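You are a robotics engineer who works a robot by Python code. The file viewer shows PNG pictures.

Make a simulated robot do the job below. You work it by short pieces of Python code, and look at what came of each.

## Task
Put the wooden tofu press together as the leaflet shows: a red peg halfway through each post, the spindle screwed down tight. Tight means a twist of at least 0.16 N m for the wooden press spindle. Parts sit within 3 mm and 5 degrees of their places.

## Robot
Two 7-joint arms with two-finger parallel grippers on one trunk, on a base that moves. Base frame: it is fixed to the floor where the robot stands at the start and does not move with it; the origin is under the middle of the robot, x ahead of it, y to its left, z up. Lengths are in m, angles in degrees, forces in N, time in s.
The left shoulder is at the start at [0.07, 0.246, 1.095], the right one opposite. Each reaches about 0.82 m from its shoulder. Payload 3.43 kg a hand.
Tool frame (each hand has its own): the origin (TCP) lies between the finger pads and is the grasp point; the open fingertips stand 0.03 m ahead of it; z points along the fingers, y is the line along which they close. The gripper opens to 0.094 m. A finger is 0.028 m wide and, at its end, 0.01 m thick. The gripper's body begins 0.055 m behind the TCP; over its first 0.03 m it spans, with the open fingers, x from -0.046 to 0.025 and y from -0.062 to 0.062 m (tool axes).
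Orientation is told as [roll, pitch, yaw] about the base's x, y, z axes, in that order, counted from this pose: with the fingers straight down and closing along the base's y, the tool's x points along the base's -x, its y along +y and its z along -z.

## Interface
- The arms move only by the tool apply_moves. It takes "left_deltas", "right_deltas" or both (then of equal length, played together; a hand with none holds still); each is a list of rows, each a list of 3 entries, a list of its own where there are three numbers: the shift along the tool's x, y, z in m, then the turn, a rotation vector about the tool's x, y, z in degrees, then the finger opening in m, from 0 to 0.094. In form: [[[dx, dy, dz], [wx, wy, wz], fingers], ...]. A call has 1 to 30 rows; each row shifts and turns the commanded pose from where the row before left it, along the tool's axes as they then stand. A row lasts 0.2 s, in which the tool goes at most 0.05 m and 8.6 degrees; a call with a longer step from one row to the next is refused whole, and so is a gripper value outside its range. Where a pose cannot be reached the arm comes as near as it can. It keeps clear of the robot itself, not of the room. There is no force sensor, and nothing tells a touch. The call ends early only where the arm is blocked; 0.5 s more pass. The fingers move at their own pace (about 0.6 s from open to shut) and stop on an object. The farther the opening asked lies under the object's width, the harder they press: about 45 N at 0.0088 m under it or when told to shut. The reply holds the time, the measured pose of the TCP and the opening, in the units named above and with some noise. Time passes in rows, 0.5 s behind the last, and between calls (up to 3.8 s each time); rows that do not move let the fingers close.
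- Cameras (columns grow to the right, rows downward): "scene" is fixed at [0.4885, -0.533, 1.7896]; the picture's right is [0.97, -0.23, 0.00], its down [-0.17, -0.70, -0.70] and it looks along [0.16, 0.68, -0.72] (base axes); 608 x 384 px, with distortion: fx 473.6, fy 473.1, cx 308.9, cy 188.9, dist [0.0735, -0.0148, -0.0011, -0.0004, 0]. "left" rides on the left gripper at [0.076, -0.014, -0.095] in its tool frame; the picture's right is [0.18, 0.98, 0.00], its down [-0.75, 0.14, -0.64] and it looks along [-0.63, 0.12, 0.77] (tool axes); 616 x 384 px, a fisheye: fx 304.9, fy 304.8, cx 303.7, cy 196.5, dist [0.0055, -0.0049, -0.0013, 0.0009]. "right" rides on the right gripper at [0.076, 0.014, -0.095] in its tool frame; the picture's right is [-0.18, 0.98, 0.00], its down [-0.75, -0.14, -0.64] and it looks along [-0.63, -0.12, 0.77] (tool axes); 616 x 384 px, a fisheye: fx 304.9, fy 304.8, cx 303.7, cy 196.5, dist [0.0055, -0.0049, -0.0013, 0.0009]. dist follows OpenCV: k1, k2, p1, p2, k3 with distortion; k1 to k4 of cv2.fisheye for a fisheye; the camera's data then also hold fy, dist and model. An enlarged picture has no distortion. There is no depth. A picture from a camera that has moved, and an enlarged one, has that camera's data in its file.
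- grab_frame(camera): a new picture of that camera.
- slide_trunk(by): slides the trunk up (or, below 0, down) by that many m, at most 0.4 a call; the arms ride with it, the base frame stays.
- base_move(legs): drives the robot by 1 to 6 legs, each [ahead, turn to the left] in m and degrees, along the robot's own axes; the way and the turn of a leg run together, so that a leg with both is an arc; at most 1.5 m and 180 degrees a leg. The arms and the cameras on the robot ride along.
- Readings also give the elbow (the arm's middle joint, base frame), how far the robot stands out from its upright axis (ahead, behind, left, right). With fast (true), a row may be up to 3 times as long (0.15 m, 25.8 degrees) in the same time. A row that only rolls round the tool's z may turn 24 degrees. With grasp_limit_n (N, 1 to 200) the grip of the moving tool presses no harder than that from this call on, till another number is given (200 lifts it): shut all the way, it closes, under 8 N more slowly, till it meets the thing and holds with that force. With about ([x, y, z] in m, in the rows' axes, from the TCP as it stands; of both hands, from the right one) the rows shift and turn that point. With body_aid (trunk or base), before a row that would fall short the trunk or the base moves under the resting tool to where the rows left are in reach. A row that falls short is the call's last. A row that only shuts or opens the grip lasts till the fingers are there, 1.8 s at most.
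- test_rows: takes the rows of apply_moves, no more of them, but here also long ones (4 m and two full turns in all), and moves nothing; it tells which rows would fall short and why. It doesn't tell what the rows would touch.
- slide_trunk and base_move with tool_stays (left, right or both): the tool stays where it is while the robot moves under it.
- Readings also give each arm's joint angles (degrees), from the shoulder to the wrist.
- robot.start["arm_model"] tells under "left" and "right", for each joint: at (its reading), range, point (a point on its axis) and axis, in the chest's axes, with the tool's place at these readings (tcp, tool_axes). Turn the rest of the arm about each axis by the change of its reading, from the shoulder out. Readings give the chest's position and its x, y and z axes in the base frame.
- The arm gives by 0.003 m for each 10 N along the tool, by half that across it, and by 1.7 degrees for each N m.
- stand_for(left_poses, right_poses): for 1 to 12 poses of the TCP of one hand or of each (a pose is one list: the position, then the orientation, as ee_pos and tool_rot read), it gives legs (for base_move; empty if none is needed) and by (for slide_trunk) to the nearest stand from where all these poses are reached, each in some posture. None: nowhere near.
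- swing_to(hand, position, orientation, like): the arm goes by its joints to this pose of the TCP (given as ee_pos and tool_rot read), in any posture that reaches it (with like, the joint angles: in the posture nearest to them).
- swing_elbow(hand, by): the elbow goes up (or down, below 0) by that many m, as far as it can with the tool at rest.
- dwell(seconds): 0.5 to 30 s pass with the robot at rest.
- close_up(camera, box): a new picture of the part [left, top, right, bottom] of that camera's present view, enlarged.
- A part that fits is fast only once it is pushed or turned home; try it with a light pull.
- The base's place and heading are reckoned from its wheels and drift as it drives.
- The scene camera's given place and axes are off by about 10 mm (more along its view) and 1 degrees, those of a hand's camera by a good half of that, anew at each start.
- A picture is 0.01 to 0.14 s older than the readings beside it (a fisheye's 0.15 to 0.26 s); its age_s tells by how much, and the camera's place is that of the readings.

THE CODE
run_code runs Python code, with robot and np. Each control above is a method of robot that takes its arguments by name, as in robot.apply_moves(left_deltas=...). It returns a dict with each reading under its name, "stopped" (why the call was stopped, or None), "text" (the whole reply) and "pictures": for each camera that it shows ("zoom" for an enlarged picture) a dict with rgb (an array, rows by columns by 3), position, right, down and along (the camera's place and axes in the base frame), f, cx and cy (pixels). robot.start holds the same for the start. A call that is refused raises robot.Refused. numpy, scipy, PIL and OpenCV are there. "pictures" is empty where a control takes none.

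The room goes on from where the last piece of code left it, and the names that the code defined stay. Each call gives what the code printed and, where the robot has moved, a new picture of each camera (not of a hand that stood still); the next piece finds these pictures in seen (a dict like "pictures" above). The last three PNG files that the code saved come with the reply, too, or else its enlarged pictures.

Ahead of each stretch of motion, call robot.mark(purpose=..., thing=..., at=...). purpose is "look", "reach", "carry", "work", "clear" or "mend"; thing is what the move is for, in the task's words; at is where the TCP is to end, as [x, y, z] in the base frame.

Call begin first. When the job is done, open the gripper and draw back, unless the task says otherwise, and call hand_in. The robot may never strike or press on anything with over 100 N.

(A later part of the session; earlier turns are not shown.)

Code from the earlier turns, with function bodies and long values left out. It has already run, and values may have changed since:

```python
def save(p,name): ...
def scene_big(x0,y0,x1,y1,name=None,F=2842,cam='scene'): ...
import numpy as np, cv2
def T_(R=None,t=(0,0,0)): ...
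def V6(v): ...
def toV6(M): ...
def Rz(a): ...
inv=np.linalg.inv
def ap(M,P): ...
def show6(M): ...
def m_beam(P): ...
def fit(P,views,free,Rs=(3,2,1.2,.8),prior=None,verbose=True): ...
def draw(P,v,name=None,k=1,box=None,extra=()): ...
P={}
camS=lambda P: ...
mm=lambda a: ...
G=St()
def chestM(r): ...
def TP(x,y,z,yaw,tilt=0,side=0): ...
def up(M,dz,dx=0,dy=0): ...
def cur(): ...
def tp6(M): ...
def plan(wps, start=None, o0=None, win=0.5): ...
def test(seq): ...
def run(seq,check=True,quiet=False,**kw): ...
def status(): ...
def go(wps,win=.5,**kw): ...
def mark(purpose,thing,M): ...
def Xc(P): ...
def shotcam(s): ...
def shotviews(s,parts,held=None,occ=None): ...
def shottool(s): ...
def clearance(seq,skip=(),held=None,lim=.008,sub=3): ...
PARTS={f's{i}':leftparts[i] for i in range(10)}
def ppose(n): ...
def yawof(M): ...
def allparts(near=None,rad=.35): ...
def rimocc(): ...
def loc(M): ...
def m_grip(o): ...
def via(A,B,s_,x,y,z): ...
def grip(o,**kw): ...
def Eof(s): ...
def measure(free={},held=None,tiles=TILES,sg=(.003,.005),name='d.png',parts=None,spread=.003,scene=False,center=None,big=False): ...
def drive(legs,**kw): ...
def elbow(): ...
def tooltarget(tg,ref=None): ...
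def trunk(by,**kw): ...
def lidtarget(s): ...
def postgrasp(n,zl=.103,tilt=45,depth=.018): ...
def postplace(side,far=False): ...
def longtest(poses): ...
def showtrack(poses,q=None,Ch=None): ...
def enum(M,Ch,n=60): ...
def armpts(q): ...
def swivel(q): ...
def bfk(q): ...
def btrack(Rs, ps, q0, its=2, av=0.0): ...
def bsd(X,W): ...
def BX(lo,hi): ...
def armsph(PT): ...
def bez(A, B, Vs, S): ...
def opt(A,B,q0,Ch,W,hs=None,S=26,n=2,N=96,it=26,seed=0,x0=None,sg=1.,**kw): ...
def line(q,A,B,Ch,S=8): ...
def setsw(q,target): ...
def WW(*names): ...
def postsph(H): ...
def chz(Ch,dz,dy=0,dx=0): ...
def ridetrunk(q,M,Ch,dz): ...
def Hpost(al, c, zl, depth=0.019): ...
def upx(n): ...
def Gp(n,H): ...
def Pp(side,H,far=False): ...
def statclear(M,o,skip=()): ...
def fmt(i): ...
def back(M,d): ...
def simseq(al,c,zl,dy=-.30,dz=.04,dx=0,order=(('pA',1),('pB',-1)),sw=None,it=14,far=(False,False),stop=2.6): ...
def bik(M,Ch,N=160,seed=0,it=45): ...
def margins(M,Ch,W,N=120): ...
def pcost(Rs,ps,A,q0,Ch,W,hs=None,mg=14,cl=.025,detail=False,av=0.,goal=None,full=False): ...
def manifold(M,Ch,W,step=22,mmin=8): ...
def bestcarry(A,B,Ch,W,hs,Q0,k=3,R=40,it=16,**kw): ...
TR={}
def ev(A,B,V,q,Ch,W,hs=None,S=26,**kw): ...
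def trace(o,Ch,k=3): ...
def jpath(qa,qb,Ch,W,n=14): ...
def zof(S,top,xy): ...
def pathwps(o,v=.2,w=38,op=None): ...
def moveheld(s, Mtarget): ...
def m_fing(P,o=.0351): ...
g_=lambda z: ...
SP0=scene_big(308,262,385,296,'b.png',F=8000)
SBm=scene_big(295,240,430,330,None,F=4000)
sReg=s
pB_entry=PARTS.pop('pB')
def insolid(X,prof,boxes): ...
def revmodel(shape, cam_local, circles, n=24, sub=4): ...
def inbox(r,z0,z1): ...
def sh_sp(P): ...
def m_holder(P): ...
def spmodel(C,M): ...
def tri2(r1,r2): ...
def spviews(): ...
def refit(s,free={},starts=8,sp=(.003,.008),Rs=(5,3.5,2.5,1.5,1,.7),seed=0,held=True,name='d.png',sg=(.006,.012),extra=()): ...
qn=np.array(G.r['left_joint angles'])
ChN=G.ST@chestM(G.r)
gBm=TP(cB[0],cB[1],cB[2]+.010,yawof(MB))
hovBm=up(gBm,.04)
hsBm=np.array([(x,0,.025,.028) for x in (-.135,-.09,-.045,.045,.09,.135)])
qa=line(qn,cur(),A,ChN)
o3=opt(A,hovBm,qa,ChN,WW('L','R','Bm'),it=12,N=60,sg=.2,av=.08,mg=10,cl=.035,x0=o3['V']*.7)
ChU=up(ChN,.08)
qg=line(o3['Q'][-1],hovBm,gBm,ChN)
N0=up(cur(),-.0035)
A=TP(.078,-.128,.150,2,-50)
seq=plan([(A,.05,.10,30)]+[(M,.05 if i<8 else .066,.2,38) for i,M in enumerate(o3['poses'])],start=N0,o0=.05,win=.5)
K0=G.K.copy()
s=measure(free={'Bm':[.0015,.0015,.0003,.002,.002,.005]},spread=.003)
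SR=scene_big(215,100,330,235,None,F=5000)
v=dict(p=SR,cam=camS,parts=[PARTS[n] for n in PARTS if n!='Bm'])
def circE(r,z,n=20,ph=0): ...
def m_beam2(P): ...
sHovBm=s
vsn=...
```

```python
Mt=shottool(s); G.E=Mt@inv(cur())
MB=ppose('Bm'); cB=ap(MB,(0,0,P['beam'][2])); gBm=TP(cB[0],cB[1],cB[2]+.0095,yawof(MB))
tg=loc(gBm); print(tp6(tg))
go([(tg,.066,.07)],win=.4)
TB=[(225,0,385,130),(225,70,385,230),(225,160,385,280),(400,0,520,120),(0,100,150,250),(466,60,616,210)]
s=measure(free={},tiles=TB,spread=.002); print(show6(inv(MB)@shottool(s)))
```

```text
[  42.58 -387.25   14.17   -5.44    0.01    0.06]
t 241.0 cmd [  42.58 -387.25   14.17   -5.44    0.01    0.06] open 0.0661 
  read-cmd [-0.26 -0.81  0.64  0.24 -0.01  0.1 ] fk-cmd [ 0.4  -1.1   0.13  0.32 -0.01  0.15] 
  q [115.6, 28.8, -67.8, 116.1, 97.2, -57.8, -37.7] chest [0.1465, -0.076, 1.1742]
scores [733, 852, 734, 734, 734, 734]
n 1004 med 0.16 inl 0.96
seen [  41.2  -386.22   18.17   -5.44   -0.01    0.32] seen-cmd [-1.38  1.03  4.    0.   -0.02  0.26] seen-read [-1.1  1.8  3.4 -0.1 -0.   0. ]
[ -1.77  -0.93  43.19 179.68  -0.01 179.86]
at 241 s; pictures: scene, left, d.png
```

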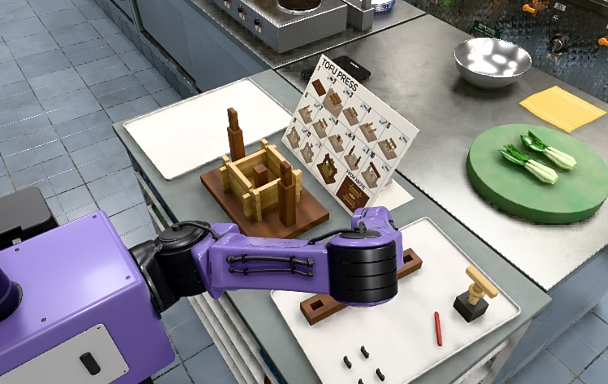

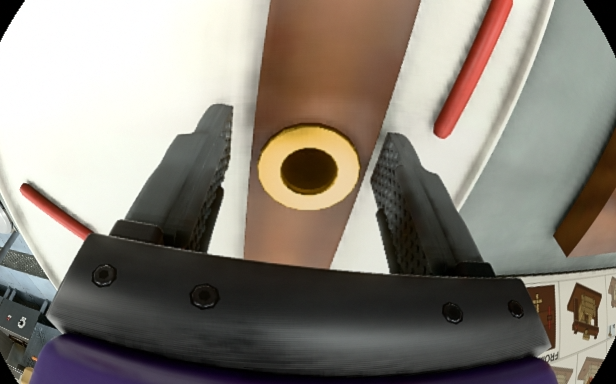

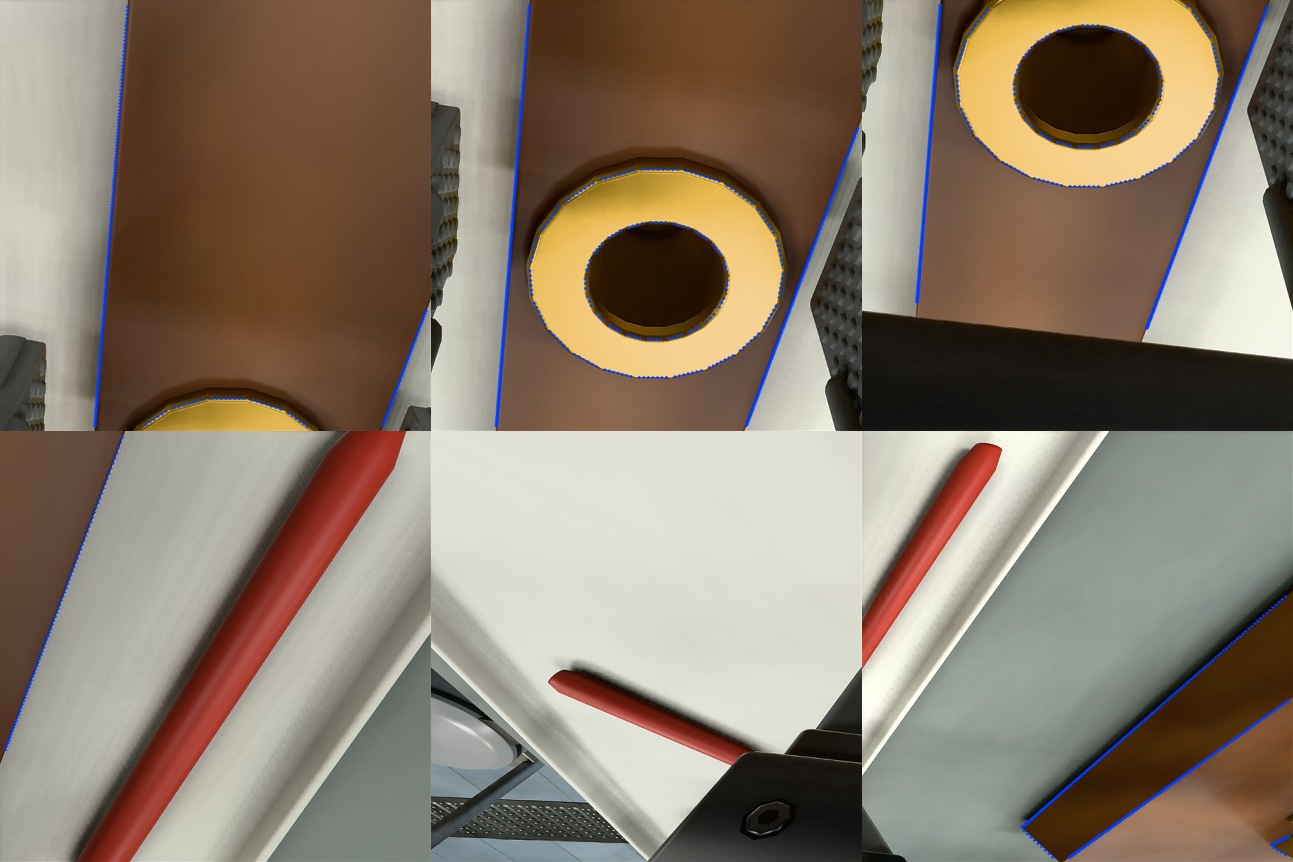

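```python
G.E=np.eye(4)
s=measure(free={},tiles=TB,spread=.002); refit(s,{},starts=3,held=False); print(show6(inv(MB)@shottool(s)), [p.get('age_s') for p in s['ps']])
Q=sHovBm; k=Q['key']; shotviews(Q,allparts(),occ=rimocc()); refit(Q,{},starts=3,held=False,name='a.png'); G.E=shottool(s)@inv(cur())
```

```text
scores [858, 852, 860, 819, 859, 274]
n 1004 med 0.16 inl 0.96
seen [  41.2  -386.22   18.17   -5.44   -0.01    0.32] seen-cmd [-1.38  1.03  4.    0.   -0.02  0.26] seen-read [-1.1  1.8  3.4 -0.1 -0.   0. ]
861 [  41.2  -386.22   18.17   -5.44   -0.01    0.33]
735 [  41.14 -386.13   18.22   -5.45    0.13    0.05]
735 [  41.14 -386.13   18.22   -5.45    0.13    0.05]
seen [  41.2  -386.22   18.17   -5.44   -0.01    0.33] -cmd [-1.38  1.03  4.    0.   -0.02  0.27]
[ -1.77  -0.93  43.19 179.68  -0.01 179.86] [0.249, 0.249, 0.249, 0.249, 0.249, 0.249]
502 [  41.89 -384.07   54.16   -5.44    0.03    0.4 ]
502 [  41.89 -384.07   54.16   -5.44    0.03    0.4 ]
502 [  41.89 -384.07   54.16   -5.44    0.03    0.4 ]
seen [  41.89 -384.07   54.16   -5.44    0.03    0.4 ] -cmd [-1.24  1.38 -0.31 -0.15  0.03  0.4 ]
at 241 s; pictures: d.png, a.png
```

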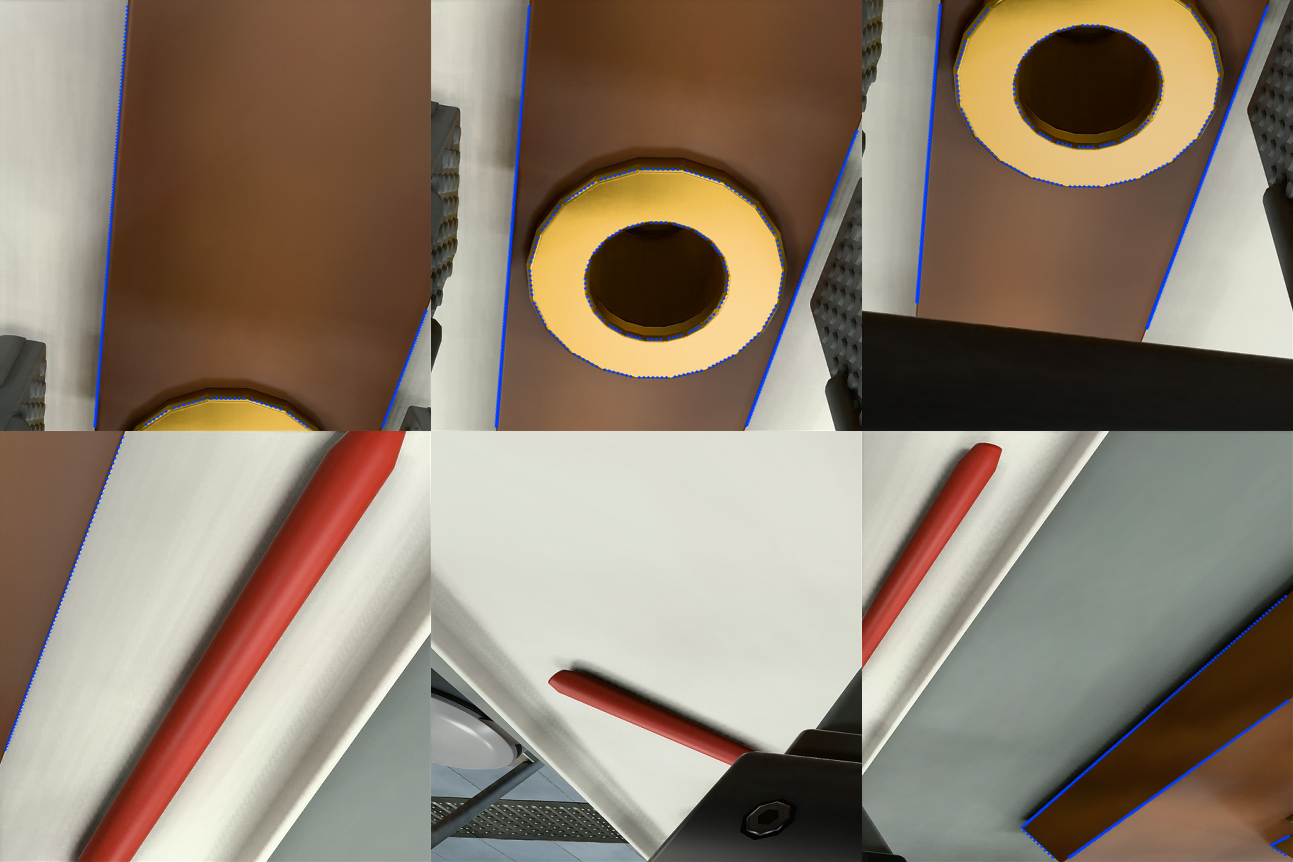

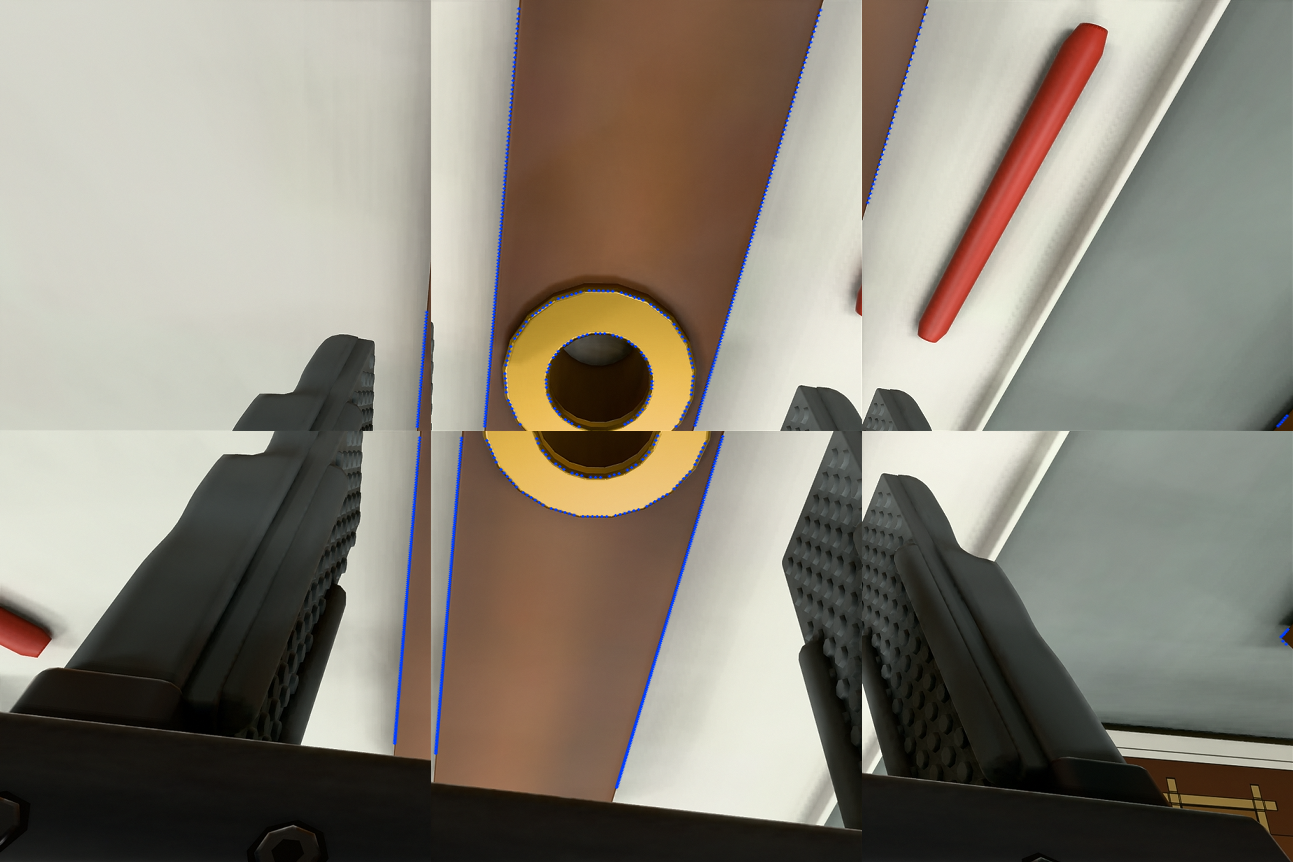

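```python
r=robot.dwell(seconds=.5); G.r=r; status()
G.E=np.eye(4)
s=measure(free={},tiles=TB,spread=.002); refit(s,{},starts=2,held=False); print(show6(inv(MB)@shottool(s)))
```

```text
t 241.5 cmd [  42.58 -387.25   14.17   -5.44    0.01    0.06] open 0.0661 
  read-cmd [-0.35 -0.78  0.74  0.24 -0.01  0.1 ] fk-cmd [ 0.33 -1.07  0.16  0.32 -0.01  0.15] 
  q [115.6, 28.8, -67.8, 116.1, 97.2, -57.8, -37.7] chest [0.1464, -0.076, 1.1742]
scores [697, 697, 698, 697, 697, 609]
n 852 med 0.19 inl 0.94
seen [  42.44 -386.1    14.62   -5.46    0.06    0.31] seen-cmd [-0.14  1.15  0.45 -0.02  0.05  0.25] seen-read [ 0.2  1.9 -0.3 -0.1  0.1  0. ]
698 [  42.44 -386.1    14.61   -5.46    0.06    0.31]
698 [  42.44 -386.1    14.61   -5.46    0.06    0.31]
seen [  42.44 -386.1    14.61   -5.46    0.06    0.31] -cmd [-0.14  1.15  0.44 -0.02  0.05  0.25]
[ -0.55  -0.7   39.63 179.69   0.06 179.84]
at 241 s; pictures: scene, d.png
```

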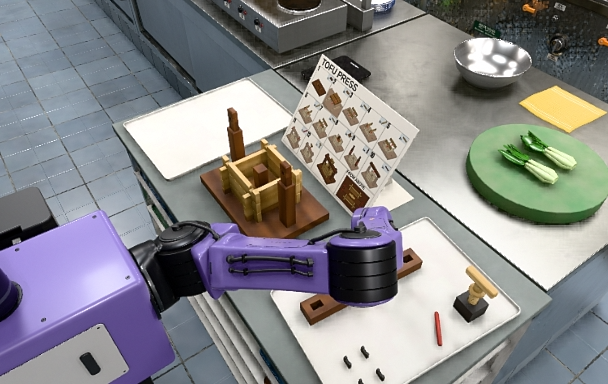

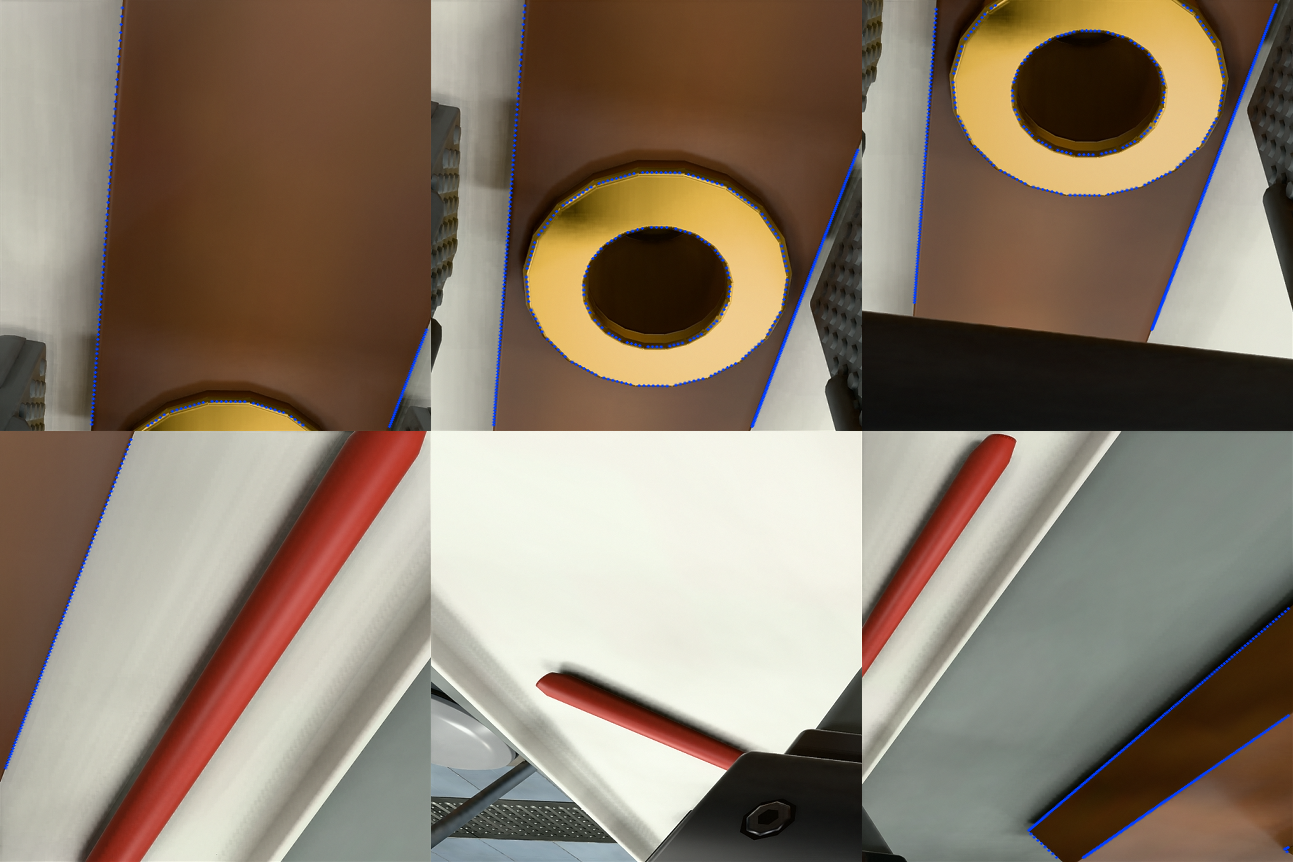

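```python
def settle():
    G.r=robot.dwell(seconds=.5)
grip(0.0)
s=measure(free={},tiles=TB[:3],spread=.002)
Mt=shottool(s); Hh=inv(Mt)@MB; print('beam in tool',show6(Hh))
P['h']=toV6(Hh); G.flip=np.eye(4); Bm_entry=PARTS.pop('Bm')
qn=np.array(G.r['left_joint angles']); ChN=G.ST@chestM(G.r); ChU=up(ChN,.08); A=up(cur(),.08)
print(G.r['trunk travel left (down, up)'])
for yaw in (90,-90):
    B=T_(Rz(yaw),(0,0,.2075+.012))@inv(Hh)
    o=opt(A,B,qn,ChU,WW('L','R'),hsBm,it=14,N=60,sg=.25,av=.15,mg=8,cl=.04,x0=TR['bm',yaw]['V']); print(yaw,tp6(B),fmt(o['info']),round(swivel(o['Q'][-1]))); TR['bm',yaw]=o; trace(o,ChU,4)
```

```text
grip 0.0476 None t 242.4
scores [342, 196, 343, 352, 342, 353]
n 485 med 0.27 inl 0.89
seen [  42.5  -385.22   14.78   -5.41    0.17    0.13] seen-cmd [-0.08  2.03  0.61  0.03  0.16  0.07] seen-read [ 0.2  4.   0.1 -0.1  0.1 -0.2]
beam in tool [ -0.45  -0.27  39.8  179.87  -0.17 179.89]
[-0.754, 0.086]
90 [ -0.19  -0.57 259.3   89.89   0.17   0.13] c=1.41 len=0.48 rot=124.0 dq=170.0 m=[36, 53, 10, 35, 42, 51, 135] E=0.0 arm=183.0 hand=28.0 self=21.0 q=[134, 83, -137, 94, 122, -113, 37] j6=61.0 88
      [43, -325, 132, 1, -9, 11] [111, 31, -75, 112, 84, -69, -22] sw 61 elb [-141.  -559.6  481.8]
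      [46, -266, 183, 11, -14, 22] [108, 36, -83, 106, 75, -81, -8] sw 68 elb [-123.1 -548.6  468.4]
      [50, -209, 243, 26, -14, 31] [108, 43, -92, 99, 72, -93, 5] sw 73 elb [ -96.7 -521.4  464.2]
      [48, -153, 291, 43, -8, 34] [112, 52, -103, 93, 74, -103, 18] sw 77 elb [ -69.1 -479.7  466.3]
      [36, -95, 304, 60, 0, 27] [118, 62, -115, 91, 84, -106, 28] sw 81 elb [ -48.  -431.1  466.8]
      [14, -33, 280, 80, 3, 10] [128, 74, -129, 94, 105, -107, 33] sw 84 elb [ -32.7 -373.1  453.5]
-90 [  0.19   0.57 259.3  -90.11   0.17   0.13] c=1.36 len=0.52 rot=90.0 dq=187.0 m=[38, 54, 11, 15, 40, 49, 29] E=0.0 arm=95.0 hand=28.0 self=116.0 q=[132, 84, -136, 94, 124, -115, -142] j6=58.0 89
      [12, -336, 104, -16, 4, -7] [122, 36, -76, 125, 108, -64, -68] sw 52 elb [-122.5 -527.8  513.4]
      [-27, -283, 137, -28, 7, -10] [125, 40, -88, 132, 111, -77, -89] sw 56 elb [-106.6 -505.9  518.8]
      [-68, -226, 196, -42, 8, -9] [124, 43, -103, 135, 107, -92, -105] sw 64 elb [ -96.1 -494.3  515. ]
      [-92, -165, 255, -58, 5, -7] [122, 51, -118, 131, 103, -105, -121] sw 72 elb [ -74.3 -468.6  500.6]
      [-81, -101, 284, -73, 3, -5] [125, 62, -127, 120, 106, -110, -135] sw 78 elb [ -49.2 -421.7  482.4]
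      [-32, -34, 273, -85, 1, -2] [130, 76, -133, 104, 115, -113, -142] sw 84 elb [ -31.7 -364.7  451.9]
at 242 s; pictures: scene, left, d.png
```

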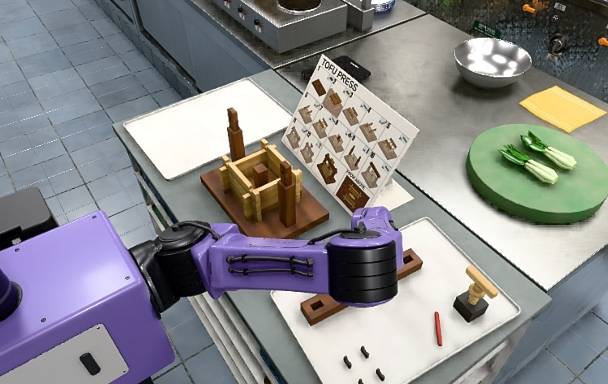

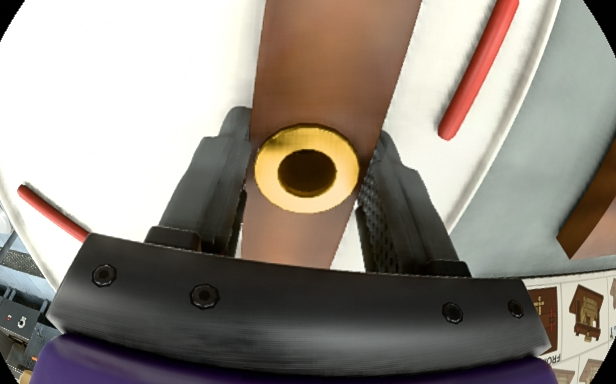

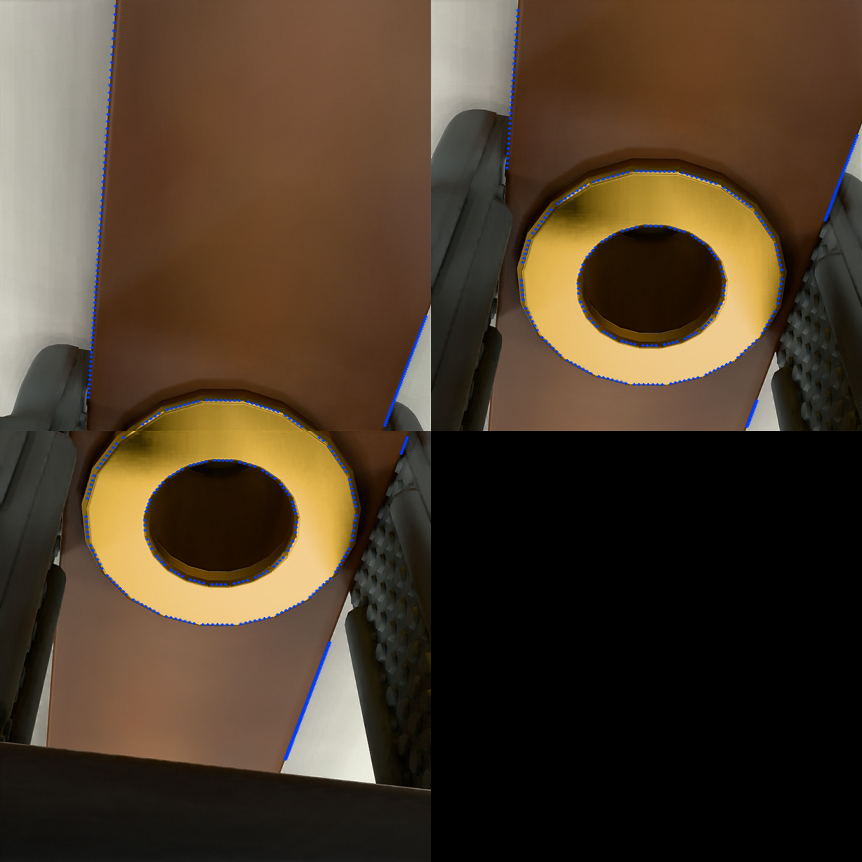

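```python
Bp=T_(Rz(-90),(0,0,.1438))@inv(Hh)
mark('carry','beam',Bp)
trunk(.08)
A=cur(); B=T_(Rz(-90),(0,0,.2075+.014))@inv(Hh)
wps=[(via(A,B,.25,.022,-.31,.235),0,.2,36),(via(A,B,.6,.005,-.19,.285),0,.2,36),(via(A,B,.95,0,-.03,.28),0,.18,36),(B,0,.08,30)]
seq=plan(wps,win=.7); clearance(seq,held=(m_beam(P)[1],Hh),lim=.05)
print(longtest([a[0] for a in seq]+[Bp]))
qn=np.array(G.r['left_joint angles']); ChN=G.ST@chestM(G.r)
print(fmt(pcost(np.array([[a[0][:3,:3] for a in seq]]),np.array([[a[0][:3,3] for a in seq]]),A,qn,ChN,WW('L','R'),hsBm,detail=True,av=.15)[0]))
```

```text
None
t 244.1 cmd [  42.58 -387.25   94.17   -5.44    0.01    0.06] open 0.0476 
  read-cmd [-0.76 -1.91  0.14  0.34 -0.02  0.1 ] fk-cmd [-0.1  -0.62 -0.41  0.31 -0.    0.15] 
  q [114.9, 28.6, -67.7, 116.1, 98.0, -58.4, -37.7] chest [0.1461, -0.0756, 1.2545]
elbow [-151.3 -562.7  496.7]
rows 19 clear {('held', 'pR'): (16.9, 18), ('grip', 'pR'): (48.0, 10), ('held', 'pL'): (16.9, 18)}
every row is in reach
c=7.41 len=0.48 rot=85.0 dq=184.0 m=[9, 47, -10, 25, 54, 60, 25] E=0.0 arm=192.0 hand=14.0 self=110.0 q=[160, 76, -157, 94, 110, -104, -147] j6=59.0
at 244 s; pictures: scene, right, left
```

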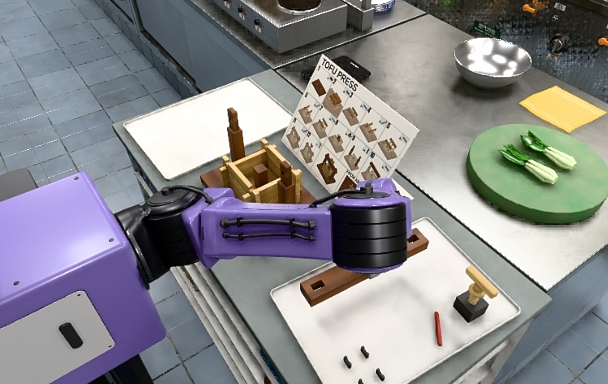

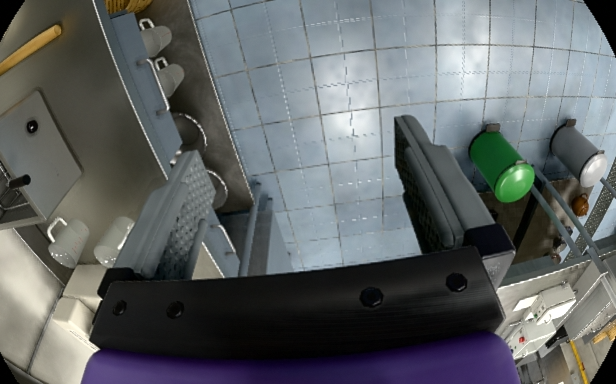

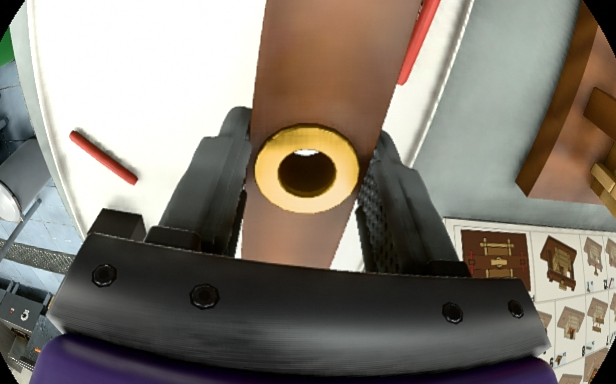

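```python
run(seq); settle(); print(elbow())
G.E=np.eye(4)
TB2=[(225,0,385,130),(225,100,385,270),(110,0,270,160),(370,0,530,160),(60,110,210,260),(420,110,570,260)]
HB_=[.001,.0005,.001,.003,.015,.003]
s=measure(free={'h':HB_},held=(m_beam2,'h',G.flip),tiles=TB2,spread=.003); refit(s,{'h':HB_},starts=3)
S=scene_big(205,85,330,200,None,F=5000); Mp=s['part']
save(draw(P,dict(p=S,cam=camS,parts=[(m_beam2,lambda P:Mp),PARTS['pL'],PARTS['pR']]),None,1),'b.png')
```

```text
t 248.7 cmd [  0.19   0.57 261.3  -90.11   0.17   0.13] open 0.0476 
  read-cmd [-1.52 -1.74 -0.39  0.07  0.03  0.47] fk-cmd [-0.51 -1.19  0.26  0.17  0.02  0.48] 
  q [144.6, 80.8, -146.2, 94.9, 118.7, -111.3, -143.8] chest [0.1473, -0.0748, 1.2525]
[ -30.9 -336.9  439.4]
scores [840, 691, 545, 541, 851, 785]
n 1295 med 0.34 inl 0.85
seen [  0.1    0.75 261.98 -89.8   -0.21   0.16] seen-cmd [-0.09  0.18  0.68  0.31 -0.38  0.03] seen-read [ 1.4  2.1  0.9 -0.2 -0.3  0.1]
h [  -0.94   -0.15   39.93  179.85    0.36 -179.94] part [  0.07  -0.05 222.05   0.01  -0.15 -89.87]
856 [  0.05  -1.27 261.48 -89.89  -0.66   0.15]
856 [  0.05  -1.28 261.48 -89.89  -0.66   0.15]
856 [  0.05  -1.28 261.48 -89.89  -0.66   0.15]
part [ -0.04  -1.78 221.61  -0.02   0.18 -90.02]
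seen [  0.05  -1.28 261.48 -89.89  -0.66   0.15] -cmd [-0.14 -1.85  0.18  0.22 -0.83  0.02]
at 249 s; pictures: scene, left, d.png, b.png
```

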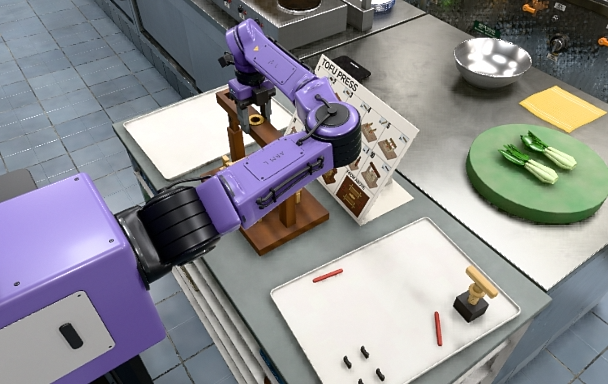

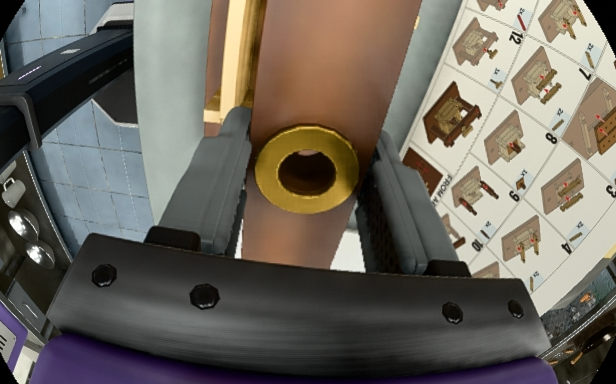

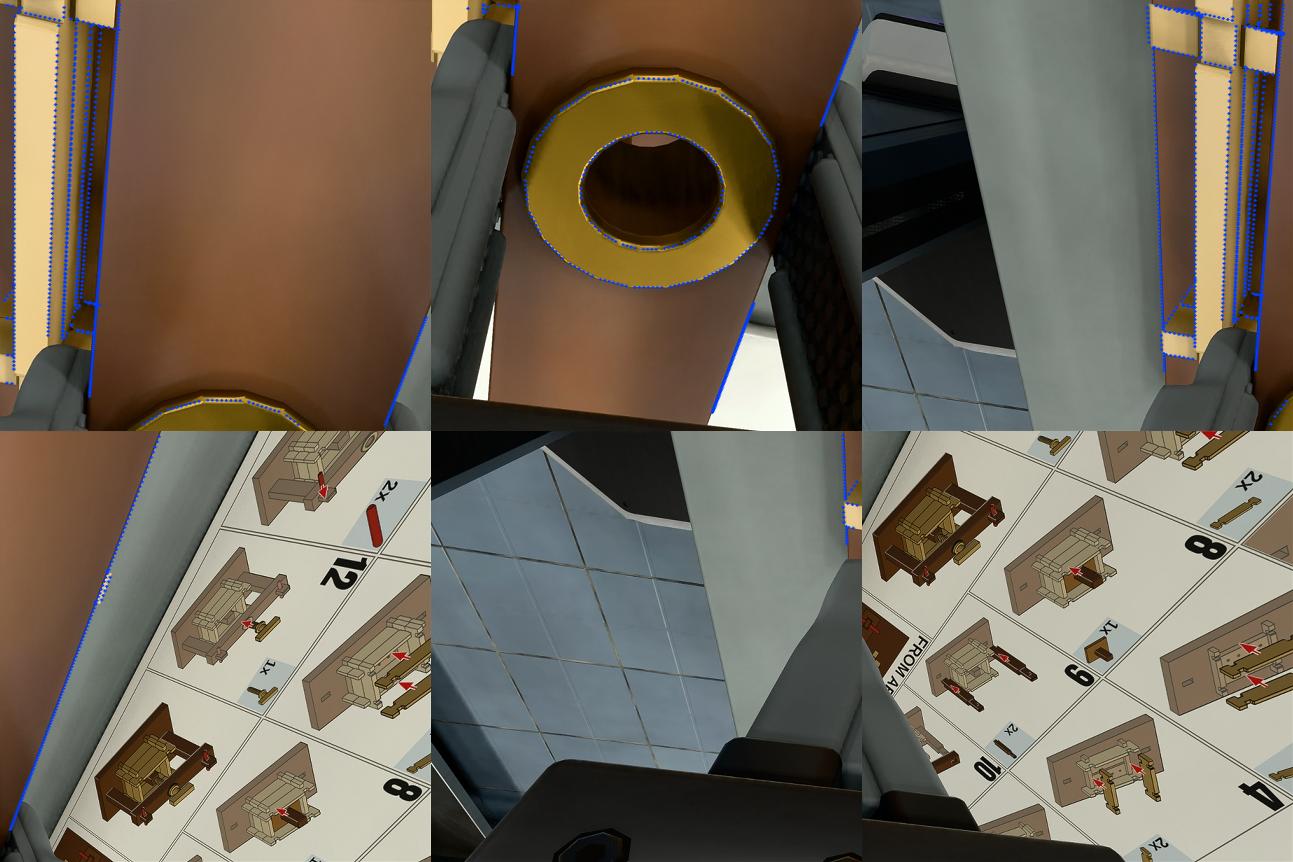

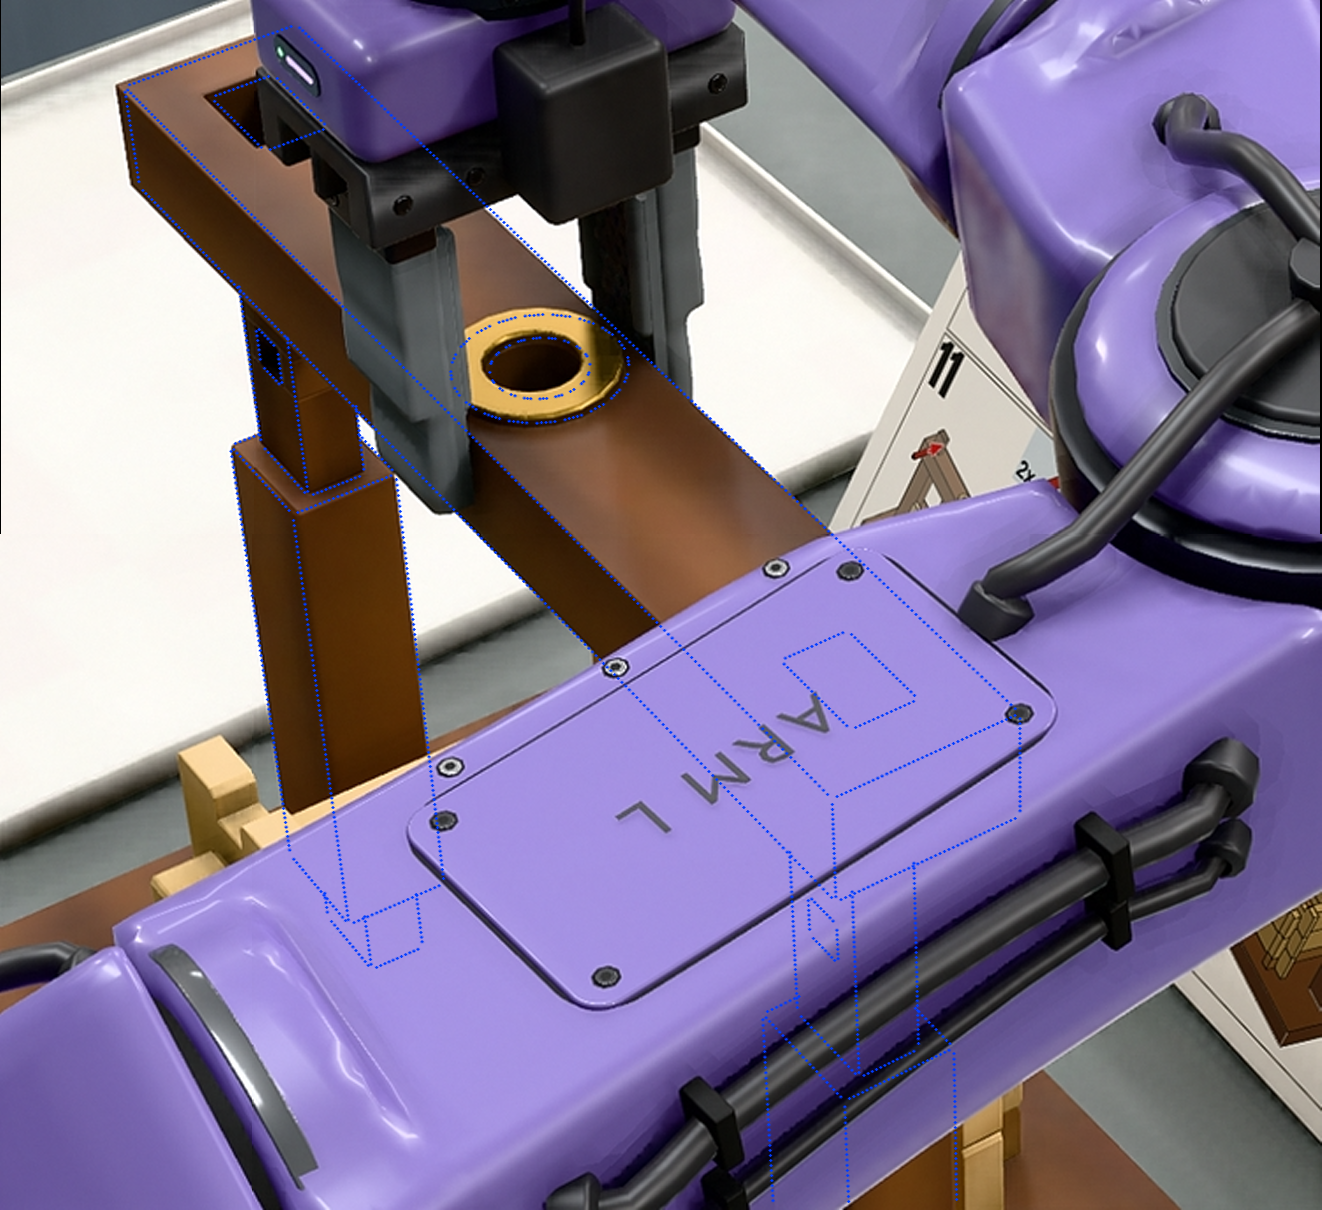

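```python
def joint(s,S,model,parts,free,sg=(.003,.003),Rs=(2.5,1.5,1,.7),name='b.png',k=1,box=None,occ=None):
    cam=shotcam(s); hp=lambda P:cam(P)@inv(Xc(P))@V6(P['h'])@G.flip
    v=dict(p=S,cam=camS,parts=([(model,hp)] if model else [])+list(parts),occ=occ or (lambda P:[(cam(P)@inv(Xc(P)),m_grip(s['o']))]+ARM),step=4)
    kk=s['key']; sd,O=fit(P,list(s['views'])+[v],{kk:[sg[0]]*3+[sg[1]]*3,**free},Rs=Rs,prior={kk:np.zeros(6)})
    Mt=shottool(s); G.E=Mt@inv(G.ST@s['K'])
    if model: s['H']=V6(P['h']); s['part']=hp(P); print('part',show6(s['part']),'h',show6(s['H']))
    print('seen',tp6(Mt),'-cmd',(tp6(Mt)-tp6(G.ST@s['K'])).round(2),'sd',(sd[kk]*1000).round(2))
    draw(P,v,name,k,box); return v
def armboxes(r,rad=.062):
    Ch=G.ST@chestM(r); pts=ap(Ch,bfk(np.array([r['left_joint angles']]))[3][0]); out=[]
    for a,b,w in ((pts[1],pts[3],rad),(pts[3],pts[5],rad*.85)):
        d=b-a; L=np.linalg.norm(d); x=d/L; y=np.cross([0,0,1.],x); y/=np.linalg.norm(y)
        out.append((T_(np.c_[x,y,np.cross(x,y)],a),np.array([[(-.05,-w,-w*.75),(L+.05,w,w*.75)],[(-.05,-w*.75,-w),(L+.05,w*.75,w)]])))
    return out
ARM=armboxes(G.r); P[s['key']]=np.zeros(6)
v=joint(s,S,m_beam2,[PARTS['pL']],{'h':HB_},box=(50,0,950,850))
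```

```text
n 1632 med 0.42 inl 0.82
part [ -0.32   0.93 221.91  -0.03  -0.19 -89.75] h [ -0.52  -0.31  39.58 179.76   0.01 179.98]
seen [ -0.15   1.56 261.49 -89.77   0.17   0.2 ] -cmd [-0.34  0.99  0.19  0.34  0.    0.07] sd [0.16 0.29 0.15 0.98 0.48 0.67]
at 249 s; pictures: b.png
```

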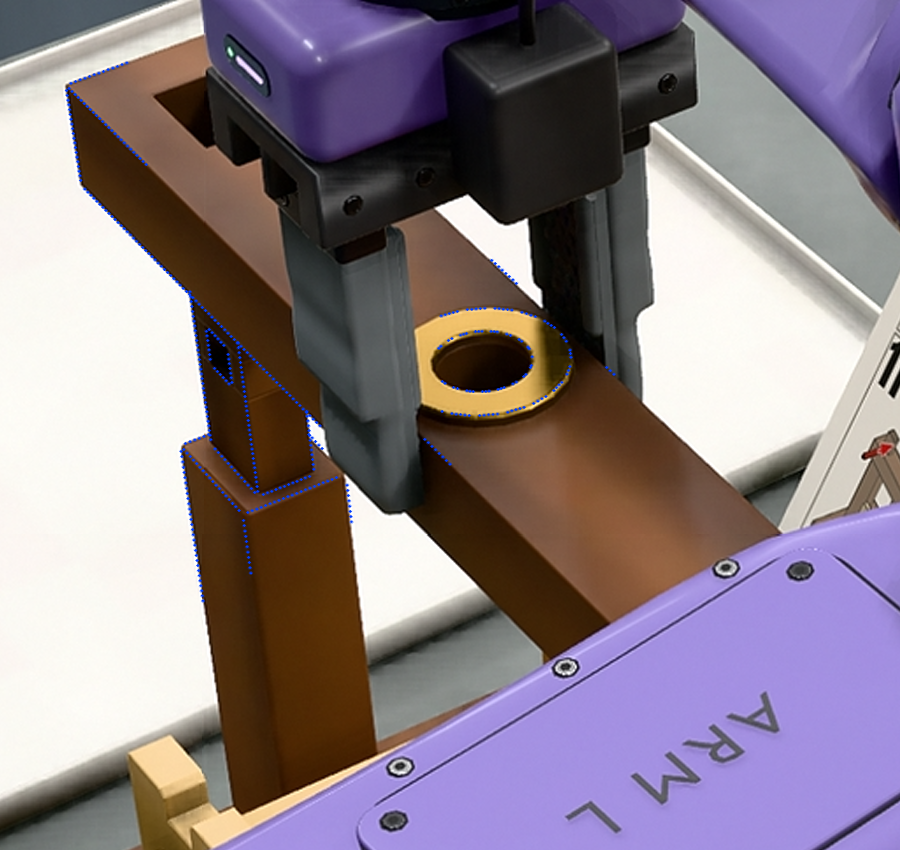

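```python
v=dict(p=SR,cam=camS,parts=[PARTS[n] for n in ('pR','pL','E0','E1','D0','D1','LL')])
fit(P,[v],{'pR':[.0005,.0005,.00001,.001,.001,.01],'pL':[.0005,.0005,.00001,.001,.001,.01]},Rs=(1.5,.8))
tl,tr=[ap(ppose(n),(0,0,.205)) for n in ('pL','pR')]; print(mm(tl),mm(tr),show6(ppose('pL')),show6(ppose('pR')))
c=(tl+tr)/2; yaw=np.degrees(np.arctan2(*(tr-tl)[1::-1]))
Tg=T_(Rz(yaw),(c[0],c[1],.213)); print(show6(Tg))
K1=moveheld(s,Tg); K2=up(K1,-.018)
go([(K1,0,.025),(K2,0,.02)],win=.4); settle(); print(show6(chestM(G.r)))
s=measure(free={'h':HB_},held=(m_beam2,'h',G.flip),tiles=TB2[:4],spread=.001)
S=scene_big(205,85,330,200,None,F=5000); ARM=armboxes(G.r); P[s['key']]=np.zeros(6)
v=joint(s,S,m_beam2,[PARTS['pL']],{'h':HB_},box=(50,0,950,850))
```

```text
n 1919 med 0.73 inl 0.75
[  0.3 128.3 205. ] [  -0.  -127.6  205. ] [  0.44 128.02  -0.    -0.09  -0.04  -1.28] [   0.27 -127.76    0.     -0.05   -0.08    0.34]
[  0.15   0.38 213.     0.     0.   -90.07]
t 251.6 cmd [  0.64  -0.11 234.39 -90.43  -0.02   0.16] open 0.0476 
  read-cmd [-1.97 -2.24  1.32 -0.12  0.06  0.29] fk-cmd [-2.2  -1.98  1.5  -0.09  0.04  0.33] 
  q [128.1, 82.9, -128.2, 95.7, 121.0, -109.4, -145.6] chest [0.1463, -0.0754, 1.2532]
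[ 146.3   -75.4  1253.2    -0.03   -0.01  -69.23]
scores [600, 766, 545, 801, 600, 597]
n 1274 med 0.39 inl 0.86
seen [ -0.1   -1.33 235.74 -90.32  -0.5    0.16] seen-cmd [-0.74 -1.22  1.35  0.11 -0.48  0.  ] seen-read [ 1.3  0.8  0.  -0.2 -0.6  0.1]
h [  -0.91   -0.21   39.87  179.74    0.37 -179.9 ] part [ -0.21  -1.9  195.87  -0.1    0.13 -90.43]
n 1492 med 0.43 inl 0.84
part [ -0.51  -0.01 196.19  -0.11  -0.19 -90.23] h [ -0.42  -0.36  39.46 179.67   0.04 179.96]
seen [ -0.3    0.52 235.65 -90.27   0.15   0.21] -cmd [-0.94  0.63  1.26  0.16  0.17  0.05] sd [0.13 0.26 0.13 1.09 0.47 0.62]
at 252 s; pictures: scene, left, d.png, b.png
```

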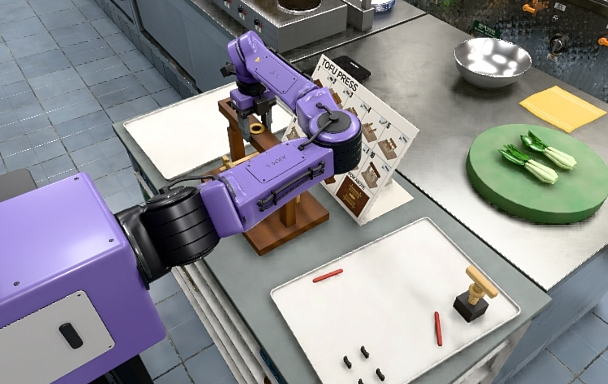

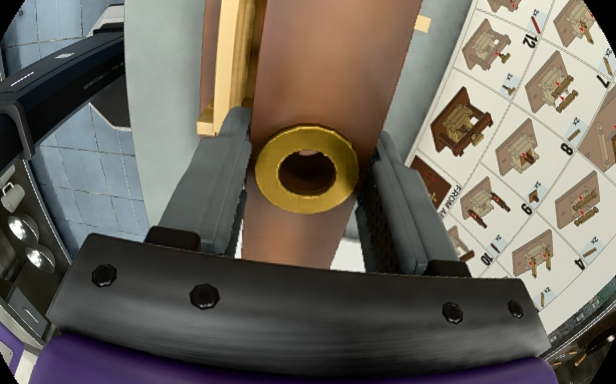

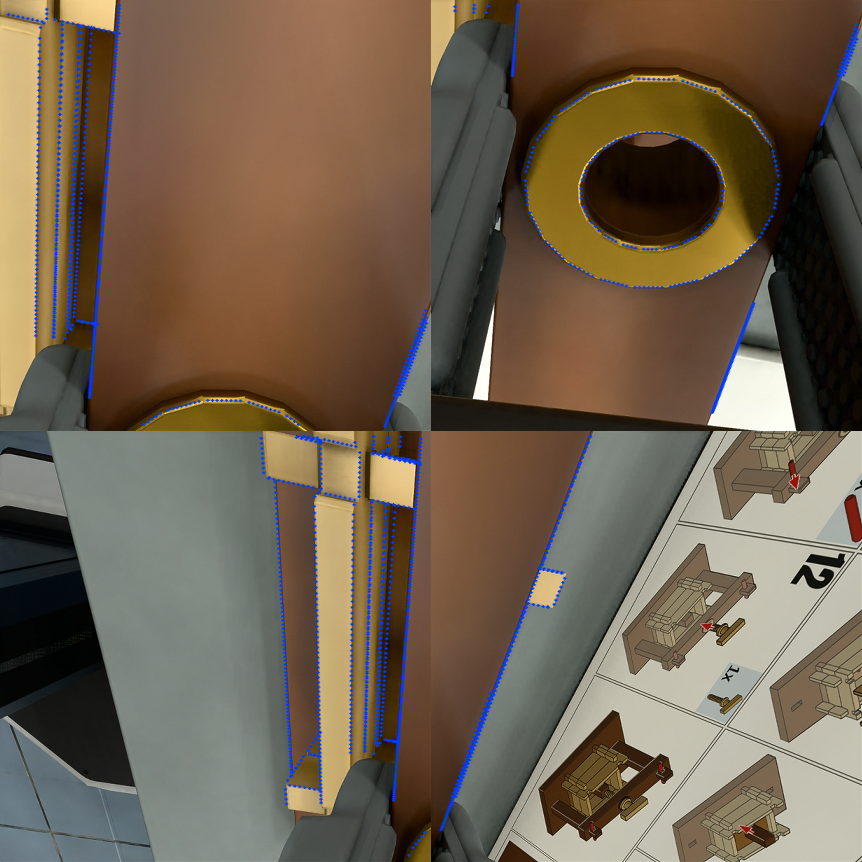

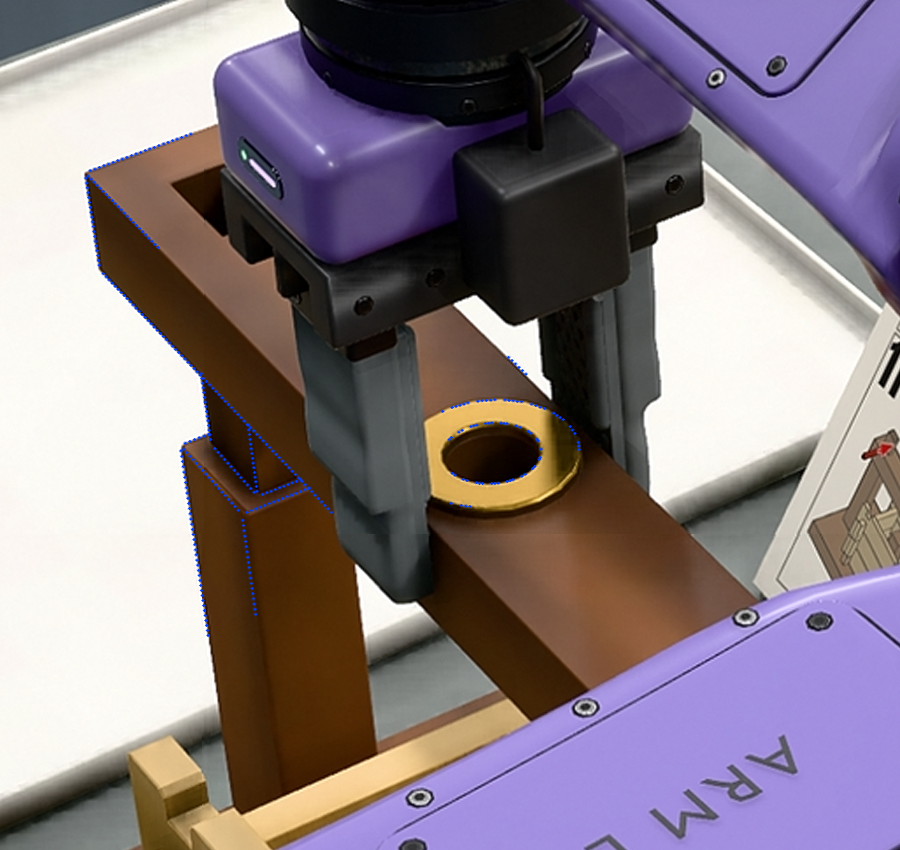

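```python
K0=cur(); K1=up(K0,-.044,.0005,.0002); K2=up(K0,-.055,.0005,.0002)
try: go([(K1,0,.045),(K2,0,.02)],win=.4)
except RuntimeError as e: print(e)
settle(); print(show6(chestM(G.r)))
s=measure(free={'h':HB_},held=(m_beam2,'h',G.flip),tiles=TB2[:4],spread=.001)
S=scene_big(205,95,330,215,None,F=5000); ARM=armboxes(G.r); P[s['key']]=np.zeros(6)
v=joint(s,S,m_beam2,[PARTS['pL'],PARTS['pR']],{'h':HB_})
```

```text
t 254.4 cmd [  1.14   0.09 179.39 -90.43  -0.02   0.16] open 0.0476 
  read-cmd [-1.2  -2.16  5.92 -0.12 -0.14  0.39] fk-cmd [-1.2  -2.89  4.91 -0.18 -0.14  0.27] 
  q [129.6, 83.7, -121.8, 95.2, 117.2, -98.8, -150.4] chest [0.1456, -0.0765, 1.253]
[ 145.7   -76.8  1252.9     0.03    0.02  -69.23]
scores [694, 666, 480, 703, 690, 646]
n 1133 med 0.42 inl 0.88
seen [  0.73   0.34 185.02 -90.22   0.04   0.27] seen-cmd [-0.41  0.25  5.63  0.21  0.06  0.11] seen-read [ 0.9  2.5 -0.3 -0.2 -0.1 -0. ]
h [ -0.7   -0.4   39.68 179.64   0.18 179.88] part [  0.52  -0.39 145.34  -0.09  -0.22 -90.09]
n 1273 med 0.41 inl 0.9
part [  0.5   -0.24 145.32  -0.11   0.08 -90.01] h [ -0.55  -0.39  39.71 179.6   -0.1  179.79]
seen [  0.69   0.32 185.03 -90.21   0.02   0.29] -cmd [-0.45  0.23  5.64  0.22  0.04  0.13] sd [0.14 0.23 0.16 1.3  0.54 0.64]
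at 255 s; pictures: scene, left, d.png, b.png
```

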